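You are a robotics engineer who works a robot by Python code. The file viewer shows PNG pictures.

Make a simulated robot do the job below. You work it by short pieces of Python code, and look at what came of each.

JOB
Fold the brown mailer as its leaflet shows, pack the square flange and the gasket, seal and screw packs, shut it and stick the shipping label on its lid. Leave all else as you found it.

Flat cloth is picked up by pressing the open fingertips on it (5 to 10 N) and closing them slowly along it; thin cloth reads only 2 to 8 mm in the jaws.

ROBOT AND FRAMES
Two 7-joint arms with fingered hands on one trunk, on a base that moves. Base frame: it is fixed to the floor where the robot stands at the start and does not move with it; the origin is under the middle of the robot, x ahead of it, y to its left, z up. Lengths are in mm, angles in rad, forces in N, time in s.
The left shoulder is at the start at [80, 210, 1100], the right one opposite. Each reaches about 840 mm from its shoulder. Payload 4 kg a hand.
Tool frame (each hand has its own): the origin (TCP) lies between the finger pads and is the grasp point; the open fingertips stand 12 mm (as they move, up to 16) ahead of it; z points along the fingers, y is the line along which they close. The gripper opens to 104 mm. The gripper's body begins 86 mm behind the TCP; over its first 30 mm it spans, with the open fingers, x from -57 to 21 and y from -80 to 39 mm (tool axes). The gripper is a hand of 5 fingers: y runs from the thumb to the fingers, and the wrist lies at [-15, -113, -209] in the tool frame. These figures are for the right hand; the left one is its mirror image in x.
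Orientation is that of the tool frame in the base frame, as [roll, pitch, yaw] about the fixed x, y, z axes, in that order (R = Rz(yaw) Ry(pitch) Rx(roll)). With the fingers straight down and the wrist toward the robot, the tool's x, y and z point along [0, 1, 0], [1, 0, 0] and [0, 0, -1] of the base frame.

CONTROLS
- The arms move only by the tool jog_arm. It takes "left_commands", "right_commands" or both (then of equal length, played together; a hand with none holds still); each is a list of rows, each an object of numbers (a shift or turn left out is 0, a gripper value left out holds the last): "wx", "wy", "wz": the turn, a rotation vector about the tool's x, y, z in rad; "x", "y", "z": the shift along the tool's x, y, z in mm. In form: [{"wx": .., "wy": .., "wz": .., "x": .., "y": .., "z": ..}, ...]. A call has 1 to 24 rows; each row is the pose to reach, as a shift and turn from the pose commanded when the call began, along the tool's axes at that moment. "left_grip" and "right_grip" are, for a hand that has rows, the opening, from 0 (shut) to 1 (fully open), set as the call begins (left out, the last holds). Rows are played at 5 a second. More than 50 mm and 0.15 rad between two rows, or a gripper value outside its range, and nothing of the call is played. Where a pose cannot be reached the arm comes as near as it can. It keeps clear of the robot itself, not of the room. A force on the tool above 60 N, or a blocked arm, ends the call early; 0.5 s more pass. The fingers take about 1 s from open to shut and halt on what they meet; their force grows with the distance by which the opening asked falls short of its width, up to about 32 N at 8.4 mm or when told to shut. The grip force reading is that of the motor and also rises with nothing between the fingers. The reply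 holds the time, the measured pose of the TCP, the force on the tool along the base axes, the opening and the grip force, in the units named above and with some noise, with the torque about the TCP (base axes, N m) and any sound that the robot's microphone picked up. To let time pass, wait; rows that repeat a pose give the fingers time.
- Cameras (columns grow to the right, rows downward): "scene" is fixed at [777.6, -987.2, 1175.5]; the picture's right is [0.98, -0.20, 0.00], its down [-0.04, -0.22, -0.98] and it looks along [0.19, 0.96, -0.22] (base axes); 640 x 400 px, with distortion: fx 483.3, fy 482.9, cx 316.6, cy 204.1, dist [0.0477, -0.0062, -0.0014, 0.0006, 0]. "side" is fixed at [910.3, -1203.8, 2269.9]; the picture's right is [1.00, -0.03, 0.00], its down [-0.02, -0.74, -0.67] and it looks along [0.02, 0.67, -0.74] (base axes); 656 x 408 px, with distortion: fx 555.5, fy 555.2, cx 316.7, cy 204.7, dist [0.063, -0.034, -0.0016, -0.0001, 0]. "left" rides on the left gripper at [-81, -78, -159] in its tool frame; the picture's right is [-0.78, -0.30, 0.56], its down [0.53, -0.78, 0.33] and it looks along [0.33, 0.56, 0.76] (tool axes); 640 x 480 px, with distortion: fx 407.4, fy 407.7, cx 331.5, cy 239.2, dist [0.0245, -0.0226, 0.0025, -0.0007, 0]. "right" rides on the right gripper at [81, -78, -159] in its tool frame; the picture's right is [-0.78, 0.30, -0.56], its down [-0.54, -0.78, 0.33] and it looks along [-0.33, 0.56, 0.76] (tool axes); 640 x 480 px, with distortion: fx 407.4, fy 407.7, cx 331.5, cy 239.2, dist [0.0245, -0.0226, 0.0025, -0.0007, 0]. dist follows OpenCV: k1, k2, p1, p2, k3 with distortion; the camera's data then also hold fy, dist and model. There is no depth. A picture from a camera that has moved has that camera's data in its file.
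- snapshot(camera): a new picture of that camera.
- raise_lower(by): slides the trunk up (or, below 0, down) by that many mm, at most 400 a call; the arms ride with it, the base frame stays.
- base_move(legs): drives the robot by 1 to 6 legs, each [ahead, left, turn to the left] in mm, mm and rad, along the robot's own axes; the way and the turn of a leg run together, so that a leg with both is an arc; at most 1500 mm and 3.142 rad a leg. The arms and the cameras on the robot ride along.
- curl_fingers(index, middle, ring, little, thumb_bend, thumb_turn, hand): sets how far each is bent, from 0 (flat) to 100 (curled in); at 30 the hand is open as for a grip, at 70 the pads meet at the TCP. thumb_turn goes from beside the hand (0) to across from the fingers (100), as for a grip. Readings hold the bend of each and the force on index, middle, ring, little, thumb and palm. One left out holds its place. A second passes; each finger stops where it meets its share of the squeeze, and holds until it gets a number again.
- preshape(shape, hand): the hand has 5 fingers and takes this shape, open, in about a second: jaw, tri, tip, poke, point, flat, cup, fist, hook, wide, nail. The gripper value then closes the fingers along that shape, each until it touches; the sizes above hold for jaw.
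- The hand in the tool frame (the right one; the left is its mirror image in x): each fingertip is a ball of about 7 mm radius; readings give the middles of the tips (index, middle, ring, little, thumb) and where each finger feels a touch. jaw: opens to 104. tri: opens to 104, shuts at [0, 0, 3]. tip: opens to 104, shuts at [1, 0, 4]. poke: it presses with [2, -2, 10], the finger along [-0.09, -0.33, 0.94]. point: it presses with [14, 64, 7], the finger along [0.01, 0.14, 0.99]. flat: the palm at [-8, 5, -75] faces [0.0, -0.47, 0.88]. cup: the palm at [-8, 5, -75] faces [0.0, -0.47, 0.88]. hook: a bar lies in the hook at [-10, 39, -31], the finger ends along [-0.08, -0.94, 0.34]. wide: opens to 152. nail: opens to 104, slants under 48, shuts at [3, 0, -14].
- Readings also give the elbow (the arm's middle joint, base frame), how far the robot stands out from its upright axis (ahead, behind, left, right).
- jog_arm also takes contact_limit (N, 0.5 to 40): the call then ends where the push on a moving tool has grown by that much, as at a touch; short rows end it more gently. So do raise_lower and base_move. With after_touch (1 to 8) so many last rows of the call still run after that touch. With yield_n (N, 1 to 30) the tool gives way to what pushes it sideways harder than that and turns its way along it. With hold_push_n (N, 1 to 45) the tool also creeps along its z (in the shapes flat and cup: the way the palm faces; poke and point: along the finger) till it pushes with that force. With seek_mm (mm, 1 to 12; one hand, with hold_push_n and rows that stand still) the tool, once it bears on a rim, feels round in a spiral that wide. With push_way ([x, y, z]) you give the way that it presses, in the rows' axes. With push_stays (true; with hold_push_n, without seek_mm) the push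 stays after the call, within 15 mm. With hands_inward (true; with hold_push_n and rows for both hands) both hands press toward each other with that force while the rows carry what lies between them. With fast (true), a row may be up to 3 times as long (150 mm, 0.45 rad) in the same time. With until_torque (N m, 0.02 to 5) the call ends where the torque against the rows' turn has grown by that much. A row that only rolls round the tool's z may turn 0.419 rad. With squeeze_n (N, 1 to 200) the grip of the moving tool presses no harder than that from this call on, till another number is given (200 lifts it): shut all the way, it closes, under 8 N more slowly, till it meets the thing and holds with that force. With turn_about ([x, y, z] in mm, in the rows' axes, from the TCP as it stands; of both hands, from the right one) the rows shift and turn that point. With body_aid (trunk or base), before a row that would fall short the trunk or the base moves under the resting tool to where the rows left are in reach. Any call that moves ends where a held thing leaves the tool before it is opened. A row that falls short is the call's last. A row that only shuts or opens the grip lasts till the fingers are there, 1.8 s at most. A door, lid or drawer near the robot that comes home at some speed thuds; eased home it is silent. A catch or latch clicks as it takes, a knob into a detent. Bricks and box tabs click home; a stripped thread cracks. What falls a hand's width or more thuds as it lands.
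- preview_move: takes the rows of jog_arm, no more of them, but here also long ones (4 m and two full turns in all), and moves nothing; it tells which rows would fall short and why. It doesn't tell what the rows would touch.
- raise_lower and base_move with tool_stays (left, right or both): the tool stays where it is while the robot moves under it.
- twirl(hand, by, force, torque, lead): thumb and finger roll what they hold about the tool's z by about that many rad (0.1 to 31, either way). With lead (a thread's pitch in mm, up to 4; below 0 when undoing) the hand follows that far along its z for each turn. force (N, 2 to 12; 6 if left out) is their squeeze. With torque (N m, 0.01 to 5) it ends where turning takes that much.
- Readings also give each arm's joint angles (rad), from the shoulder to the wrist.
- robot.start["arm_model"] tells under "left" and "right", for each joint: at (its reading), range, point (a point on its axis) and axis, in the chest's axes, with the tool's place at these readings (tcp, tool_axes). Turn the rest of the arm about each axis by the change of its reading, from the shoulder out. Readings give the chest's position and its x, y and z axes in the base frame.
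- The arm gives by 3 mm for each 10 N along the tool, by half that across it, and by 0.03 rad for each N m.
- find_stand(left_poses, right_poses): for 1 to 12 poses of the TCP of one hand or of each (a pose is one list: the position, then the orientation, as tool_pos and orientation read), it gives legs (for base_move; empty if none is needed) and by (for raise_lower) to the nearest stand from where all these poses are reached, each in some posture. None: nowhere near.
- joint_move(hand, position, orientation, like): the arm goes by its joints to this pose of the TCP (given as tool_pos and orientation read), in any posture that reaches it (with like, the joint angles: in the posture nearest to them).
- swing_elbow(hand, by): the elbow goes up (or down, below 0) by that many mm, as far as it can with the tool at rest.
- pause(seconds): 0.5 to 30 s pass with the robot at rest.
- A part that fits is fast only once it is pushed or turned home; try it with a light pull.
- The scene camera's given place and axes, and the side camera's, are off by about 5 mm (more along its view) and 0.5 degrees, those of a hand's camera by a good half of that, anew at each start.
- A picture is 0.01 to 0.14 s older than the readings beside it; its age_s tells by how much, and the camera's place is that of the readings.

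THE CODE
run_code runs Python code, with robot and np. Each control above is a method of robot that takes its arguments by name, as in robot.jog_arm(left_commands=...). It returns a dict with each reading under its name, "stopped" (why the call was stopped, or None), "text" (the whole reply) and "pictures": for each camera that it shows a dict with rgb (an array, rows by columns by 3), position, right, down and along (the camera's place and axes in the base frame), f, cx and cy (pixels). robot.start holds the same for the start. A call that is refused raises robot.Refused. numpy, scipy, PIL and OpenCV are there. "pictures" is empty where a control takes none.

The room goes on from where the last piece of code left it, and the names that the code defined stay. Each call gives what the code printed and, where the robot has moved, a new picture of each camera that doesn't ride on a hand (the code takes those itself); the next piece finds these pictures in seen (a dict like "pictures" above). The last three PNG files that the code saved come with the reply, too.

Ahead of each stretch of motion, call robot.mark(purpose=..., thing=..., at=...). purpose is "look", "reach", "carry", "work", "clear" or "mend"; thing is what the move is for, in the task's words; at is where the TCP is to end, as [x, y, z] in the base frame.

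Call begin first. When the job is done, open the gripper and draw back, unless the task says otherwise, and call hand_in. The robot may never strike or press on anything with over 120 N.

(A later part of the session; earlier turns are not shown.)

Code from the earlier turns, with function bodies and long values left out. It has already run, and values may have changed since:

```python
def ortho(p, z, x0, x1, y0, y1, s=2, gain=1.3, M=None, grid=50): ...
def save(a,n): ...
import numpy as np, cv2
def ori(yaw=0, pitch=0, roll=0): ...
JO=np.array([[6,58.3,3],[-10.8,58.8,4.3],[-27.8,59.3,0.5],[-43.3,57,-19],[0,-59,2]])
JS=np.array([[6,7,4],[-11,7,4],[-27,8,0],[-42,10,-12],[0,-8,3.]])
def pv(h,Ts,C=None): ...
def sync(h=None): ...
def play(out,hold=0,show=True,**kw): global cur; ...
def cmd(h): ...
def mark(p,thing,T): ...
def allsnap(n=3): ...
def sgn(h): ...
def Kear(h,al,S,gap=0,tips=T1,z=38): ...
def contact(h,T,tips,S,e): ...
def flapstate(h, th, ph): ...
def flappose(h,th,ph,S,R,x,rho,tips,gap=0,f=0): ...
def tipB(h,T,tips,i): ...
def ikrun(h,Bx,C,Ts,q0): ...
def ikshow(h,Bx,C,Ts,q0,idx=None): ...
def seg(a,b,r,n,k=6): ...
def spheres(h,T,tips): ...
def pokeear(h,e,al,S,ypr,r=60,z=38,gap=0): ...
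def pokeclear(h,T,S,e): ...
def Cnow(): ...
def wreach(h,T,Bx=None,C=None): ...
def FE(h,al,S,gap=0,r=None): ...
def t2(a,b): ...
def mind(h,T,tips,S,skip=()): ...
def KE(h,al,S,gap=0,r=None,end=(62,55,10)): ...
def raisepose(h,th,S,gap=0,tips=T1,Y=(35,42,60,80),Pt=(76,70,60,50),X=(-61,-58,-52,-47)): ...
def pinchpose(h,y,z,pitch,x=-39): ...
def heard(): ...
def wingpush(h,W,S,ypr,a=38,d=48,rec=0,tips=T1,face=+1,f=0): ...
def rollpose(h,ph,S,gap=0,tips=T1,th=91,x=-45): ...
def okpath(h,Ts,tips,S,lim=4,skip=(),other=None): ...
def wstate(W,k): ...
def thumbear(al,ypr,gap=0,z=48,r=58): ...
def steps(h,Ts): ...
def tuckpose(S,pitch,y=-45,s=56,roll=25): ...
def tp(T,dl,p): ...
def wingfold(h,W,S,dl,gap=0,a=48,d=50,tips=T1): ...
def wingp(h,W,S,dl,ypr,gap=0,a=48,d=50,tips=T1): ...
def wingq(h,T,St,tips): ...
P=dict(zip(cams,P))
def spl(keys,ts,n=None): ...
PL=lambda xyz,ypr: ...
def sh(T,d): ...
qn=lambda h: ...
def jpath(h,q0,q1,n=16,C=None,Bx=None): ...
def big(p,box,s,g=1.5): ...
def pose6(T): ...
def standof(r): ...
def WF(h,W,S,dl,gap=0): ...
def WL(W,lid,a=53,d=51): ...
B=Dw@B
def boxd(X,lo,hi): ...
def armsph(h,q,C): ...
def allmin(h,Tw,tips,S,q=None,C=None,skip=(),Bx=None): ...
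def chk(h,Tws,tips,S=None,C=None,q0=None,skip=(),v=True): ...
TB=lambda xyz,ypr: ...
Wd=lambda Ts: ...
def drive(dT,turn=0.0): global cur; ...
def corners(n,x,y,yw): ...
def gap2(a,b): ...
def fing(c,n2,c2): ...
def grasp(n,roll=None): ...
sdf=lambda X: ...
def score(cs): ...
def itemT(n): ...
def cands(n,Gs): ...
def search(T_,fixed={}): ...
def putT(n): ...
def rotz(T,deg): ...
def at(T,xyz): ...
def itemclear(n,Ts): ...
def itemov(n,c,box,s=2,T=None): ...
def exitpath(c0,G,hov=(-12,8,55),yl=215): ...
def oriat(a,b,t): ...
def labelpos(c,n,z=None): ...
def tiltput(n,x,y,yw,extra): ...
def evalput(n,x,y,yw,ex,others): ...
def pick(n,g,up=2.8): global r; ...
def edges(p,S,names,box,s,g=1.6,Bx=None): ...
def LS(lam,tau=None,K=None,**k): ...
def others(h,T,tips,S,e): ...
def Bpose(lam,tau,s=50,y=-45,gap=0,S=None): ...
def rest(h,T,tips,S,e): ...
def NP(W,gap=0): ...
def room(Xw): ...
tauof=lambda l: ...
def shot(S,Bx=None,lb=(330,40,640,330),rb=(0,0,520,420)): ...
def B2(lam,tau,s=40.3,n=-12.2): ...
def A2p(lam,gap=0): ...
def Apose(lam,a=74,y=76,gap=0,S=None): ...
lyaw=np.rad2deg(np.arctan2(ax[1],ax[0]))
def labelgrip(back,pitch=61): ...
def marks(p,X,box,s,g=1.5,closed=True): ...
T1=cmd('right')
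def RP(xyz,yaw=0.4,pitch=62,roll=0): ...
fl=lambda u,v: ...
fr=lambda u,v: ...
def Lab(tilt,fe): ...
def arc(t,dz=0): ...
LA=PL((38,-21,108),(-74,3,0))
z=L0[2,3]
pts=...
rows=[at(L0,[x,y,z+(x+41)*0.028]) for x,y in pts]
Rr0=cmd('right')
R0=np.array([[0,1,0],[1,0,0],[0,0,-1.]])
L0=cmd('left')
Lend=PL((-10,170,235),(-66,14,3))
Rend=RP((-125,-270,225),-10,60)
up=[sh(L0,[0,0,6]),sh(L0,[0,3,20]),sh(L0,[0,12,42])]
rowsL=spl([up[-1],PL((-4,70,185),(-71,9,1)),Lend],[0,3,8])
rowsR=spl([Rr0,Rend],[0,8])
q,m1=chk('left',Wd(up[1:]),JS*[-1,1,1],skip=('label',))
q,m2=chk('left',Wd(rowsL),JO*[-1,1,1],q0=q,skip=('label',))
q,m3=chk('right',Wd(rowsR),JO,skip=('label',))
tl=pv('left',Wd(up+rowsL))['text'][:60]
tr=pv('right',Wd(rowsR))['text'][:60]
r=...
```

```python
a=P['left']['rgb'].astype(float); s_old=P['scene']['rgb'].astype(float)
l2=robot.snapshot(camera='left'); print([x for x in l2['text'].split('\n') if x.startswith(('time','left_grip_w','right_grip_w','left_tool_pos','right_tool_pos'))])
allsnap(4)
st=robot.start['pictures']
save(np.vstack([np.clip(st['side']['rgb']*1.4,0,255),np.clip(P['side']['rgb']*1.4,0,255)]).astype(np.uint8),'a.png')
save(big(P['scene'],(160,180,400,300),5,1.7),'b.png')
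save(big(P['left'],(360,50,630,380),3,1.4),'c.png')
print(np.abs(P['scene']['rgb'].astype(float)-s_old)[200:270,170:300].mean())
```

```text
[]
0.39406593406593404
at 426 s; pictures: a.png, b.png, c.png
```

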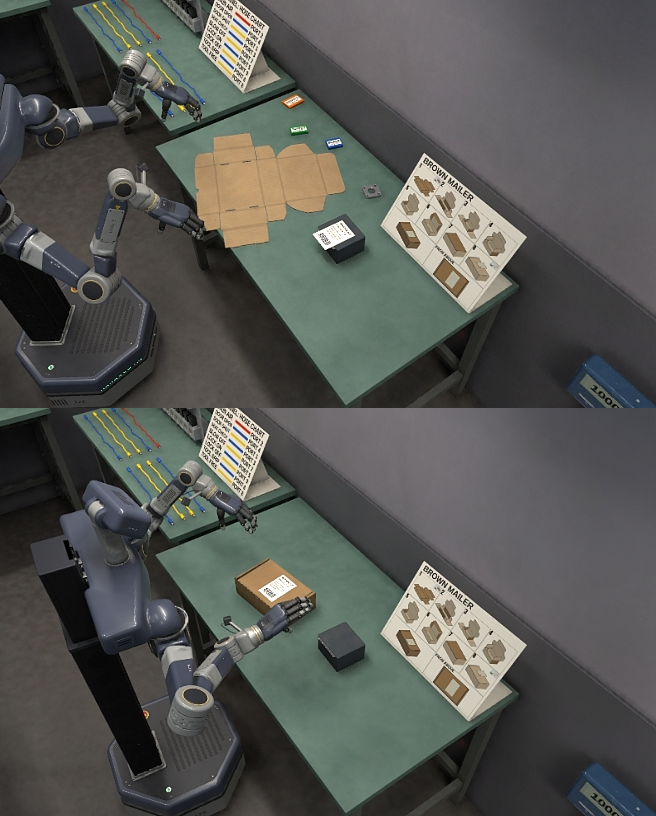

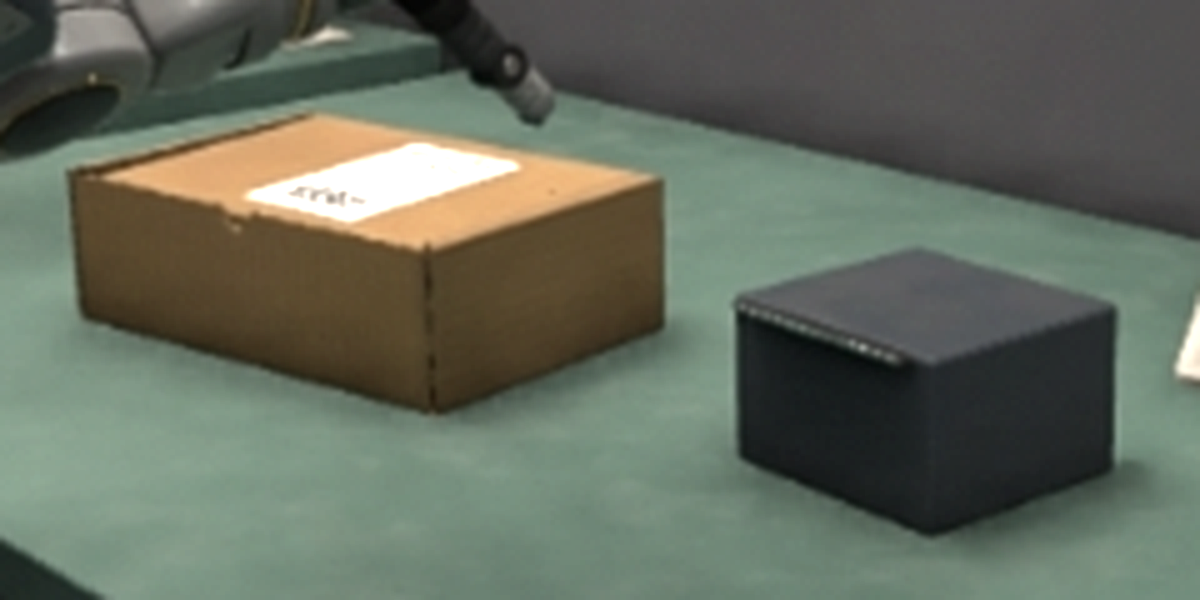

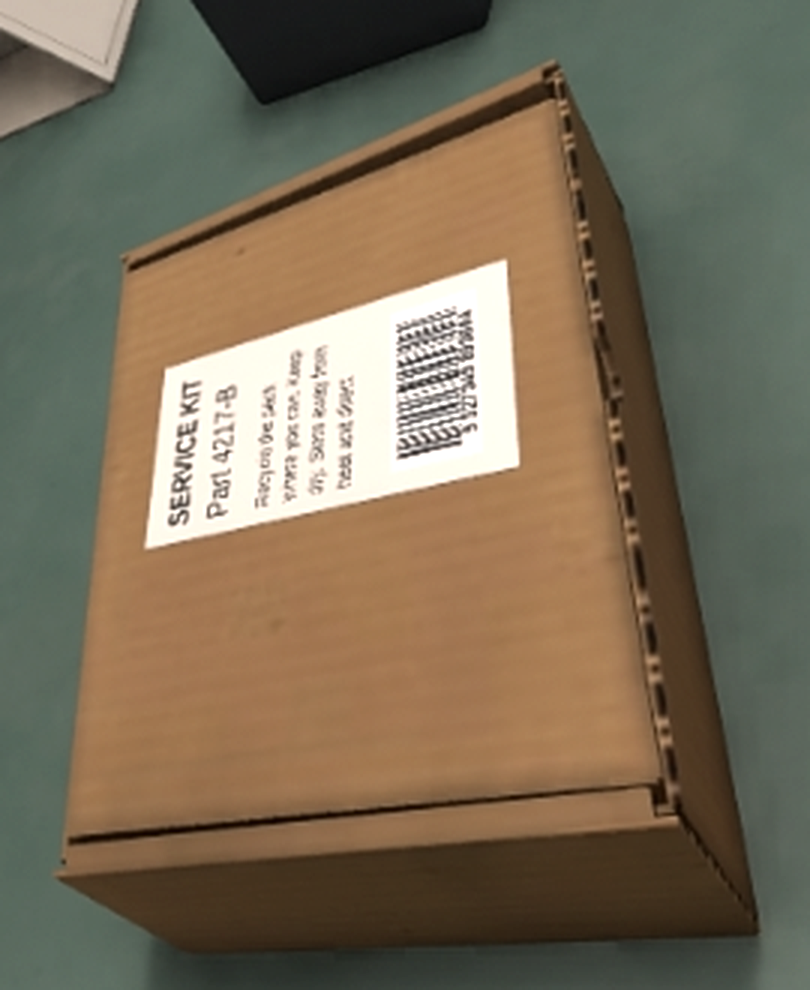

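Request:
hand_in()

```text
Handed in.
```

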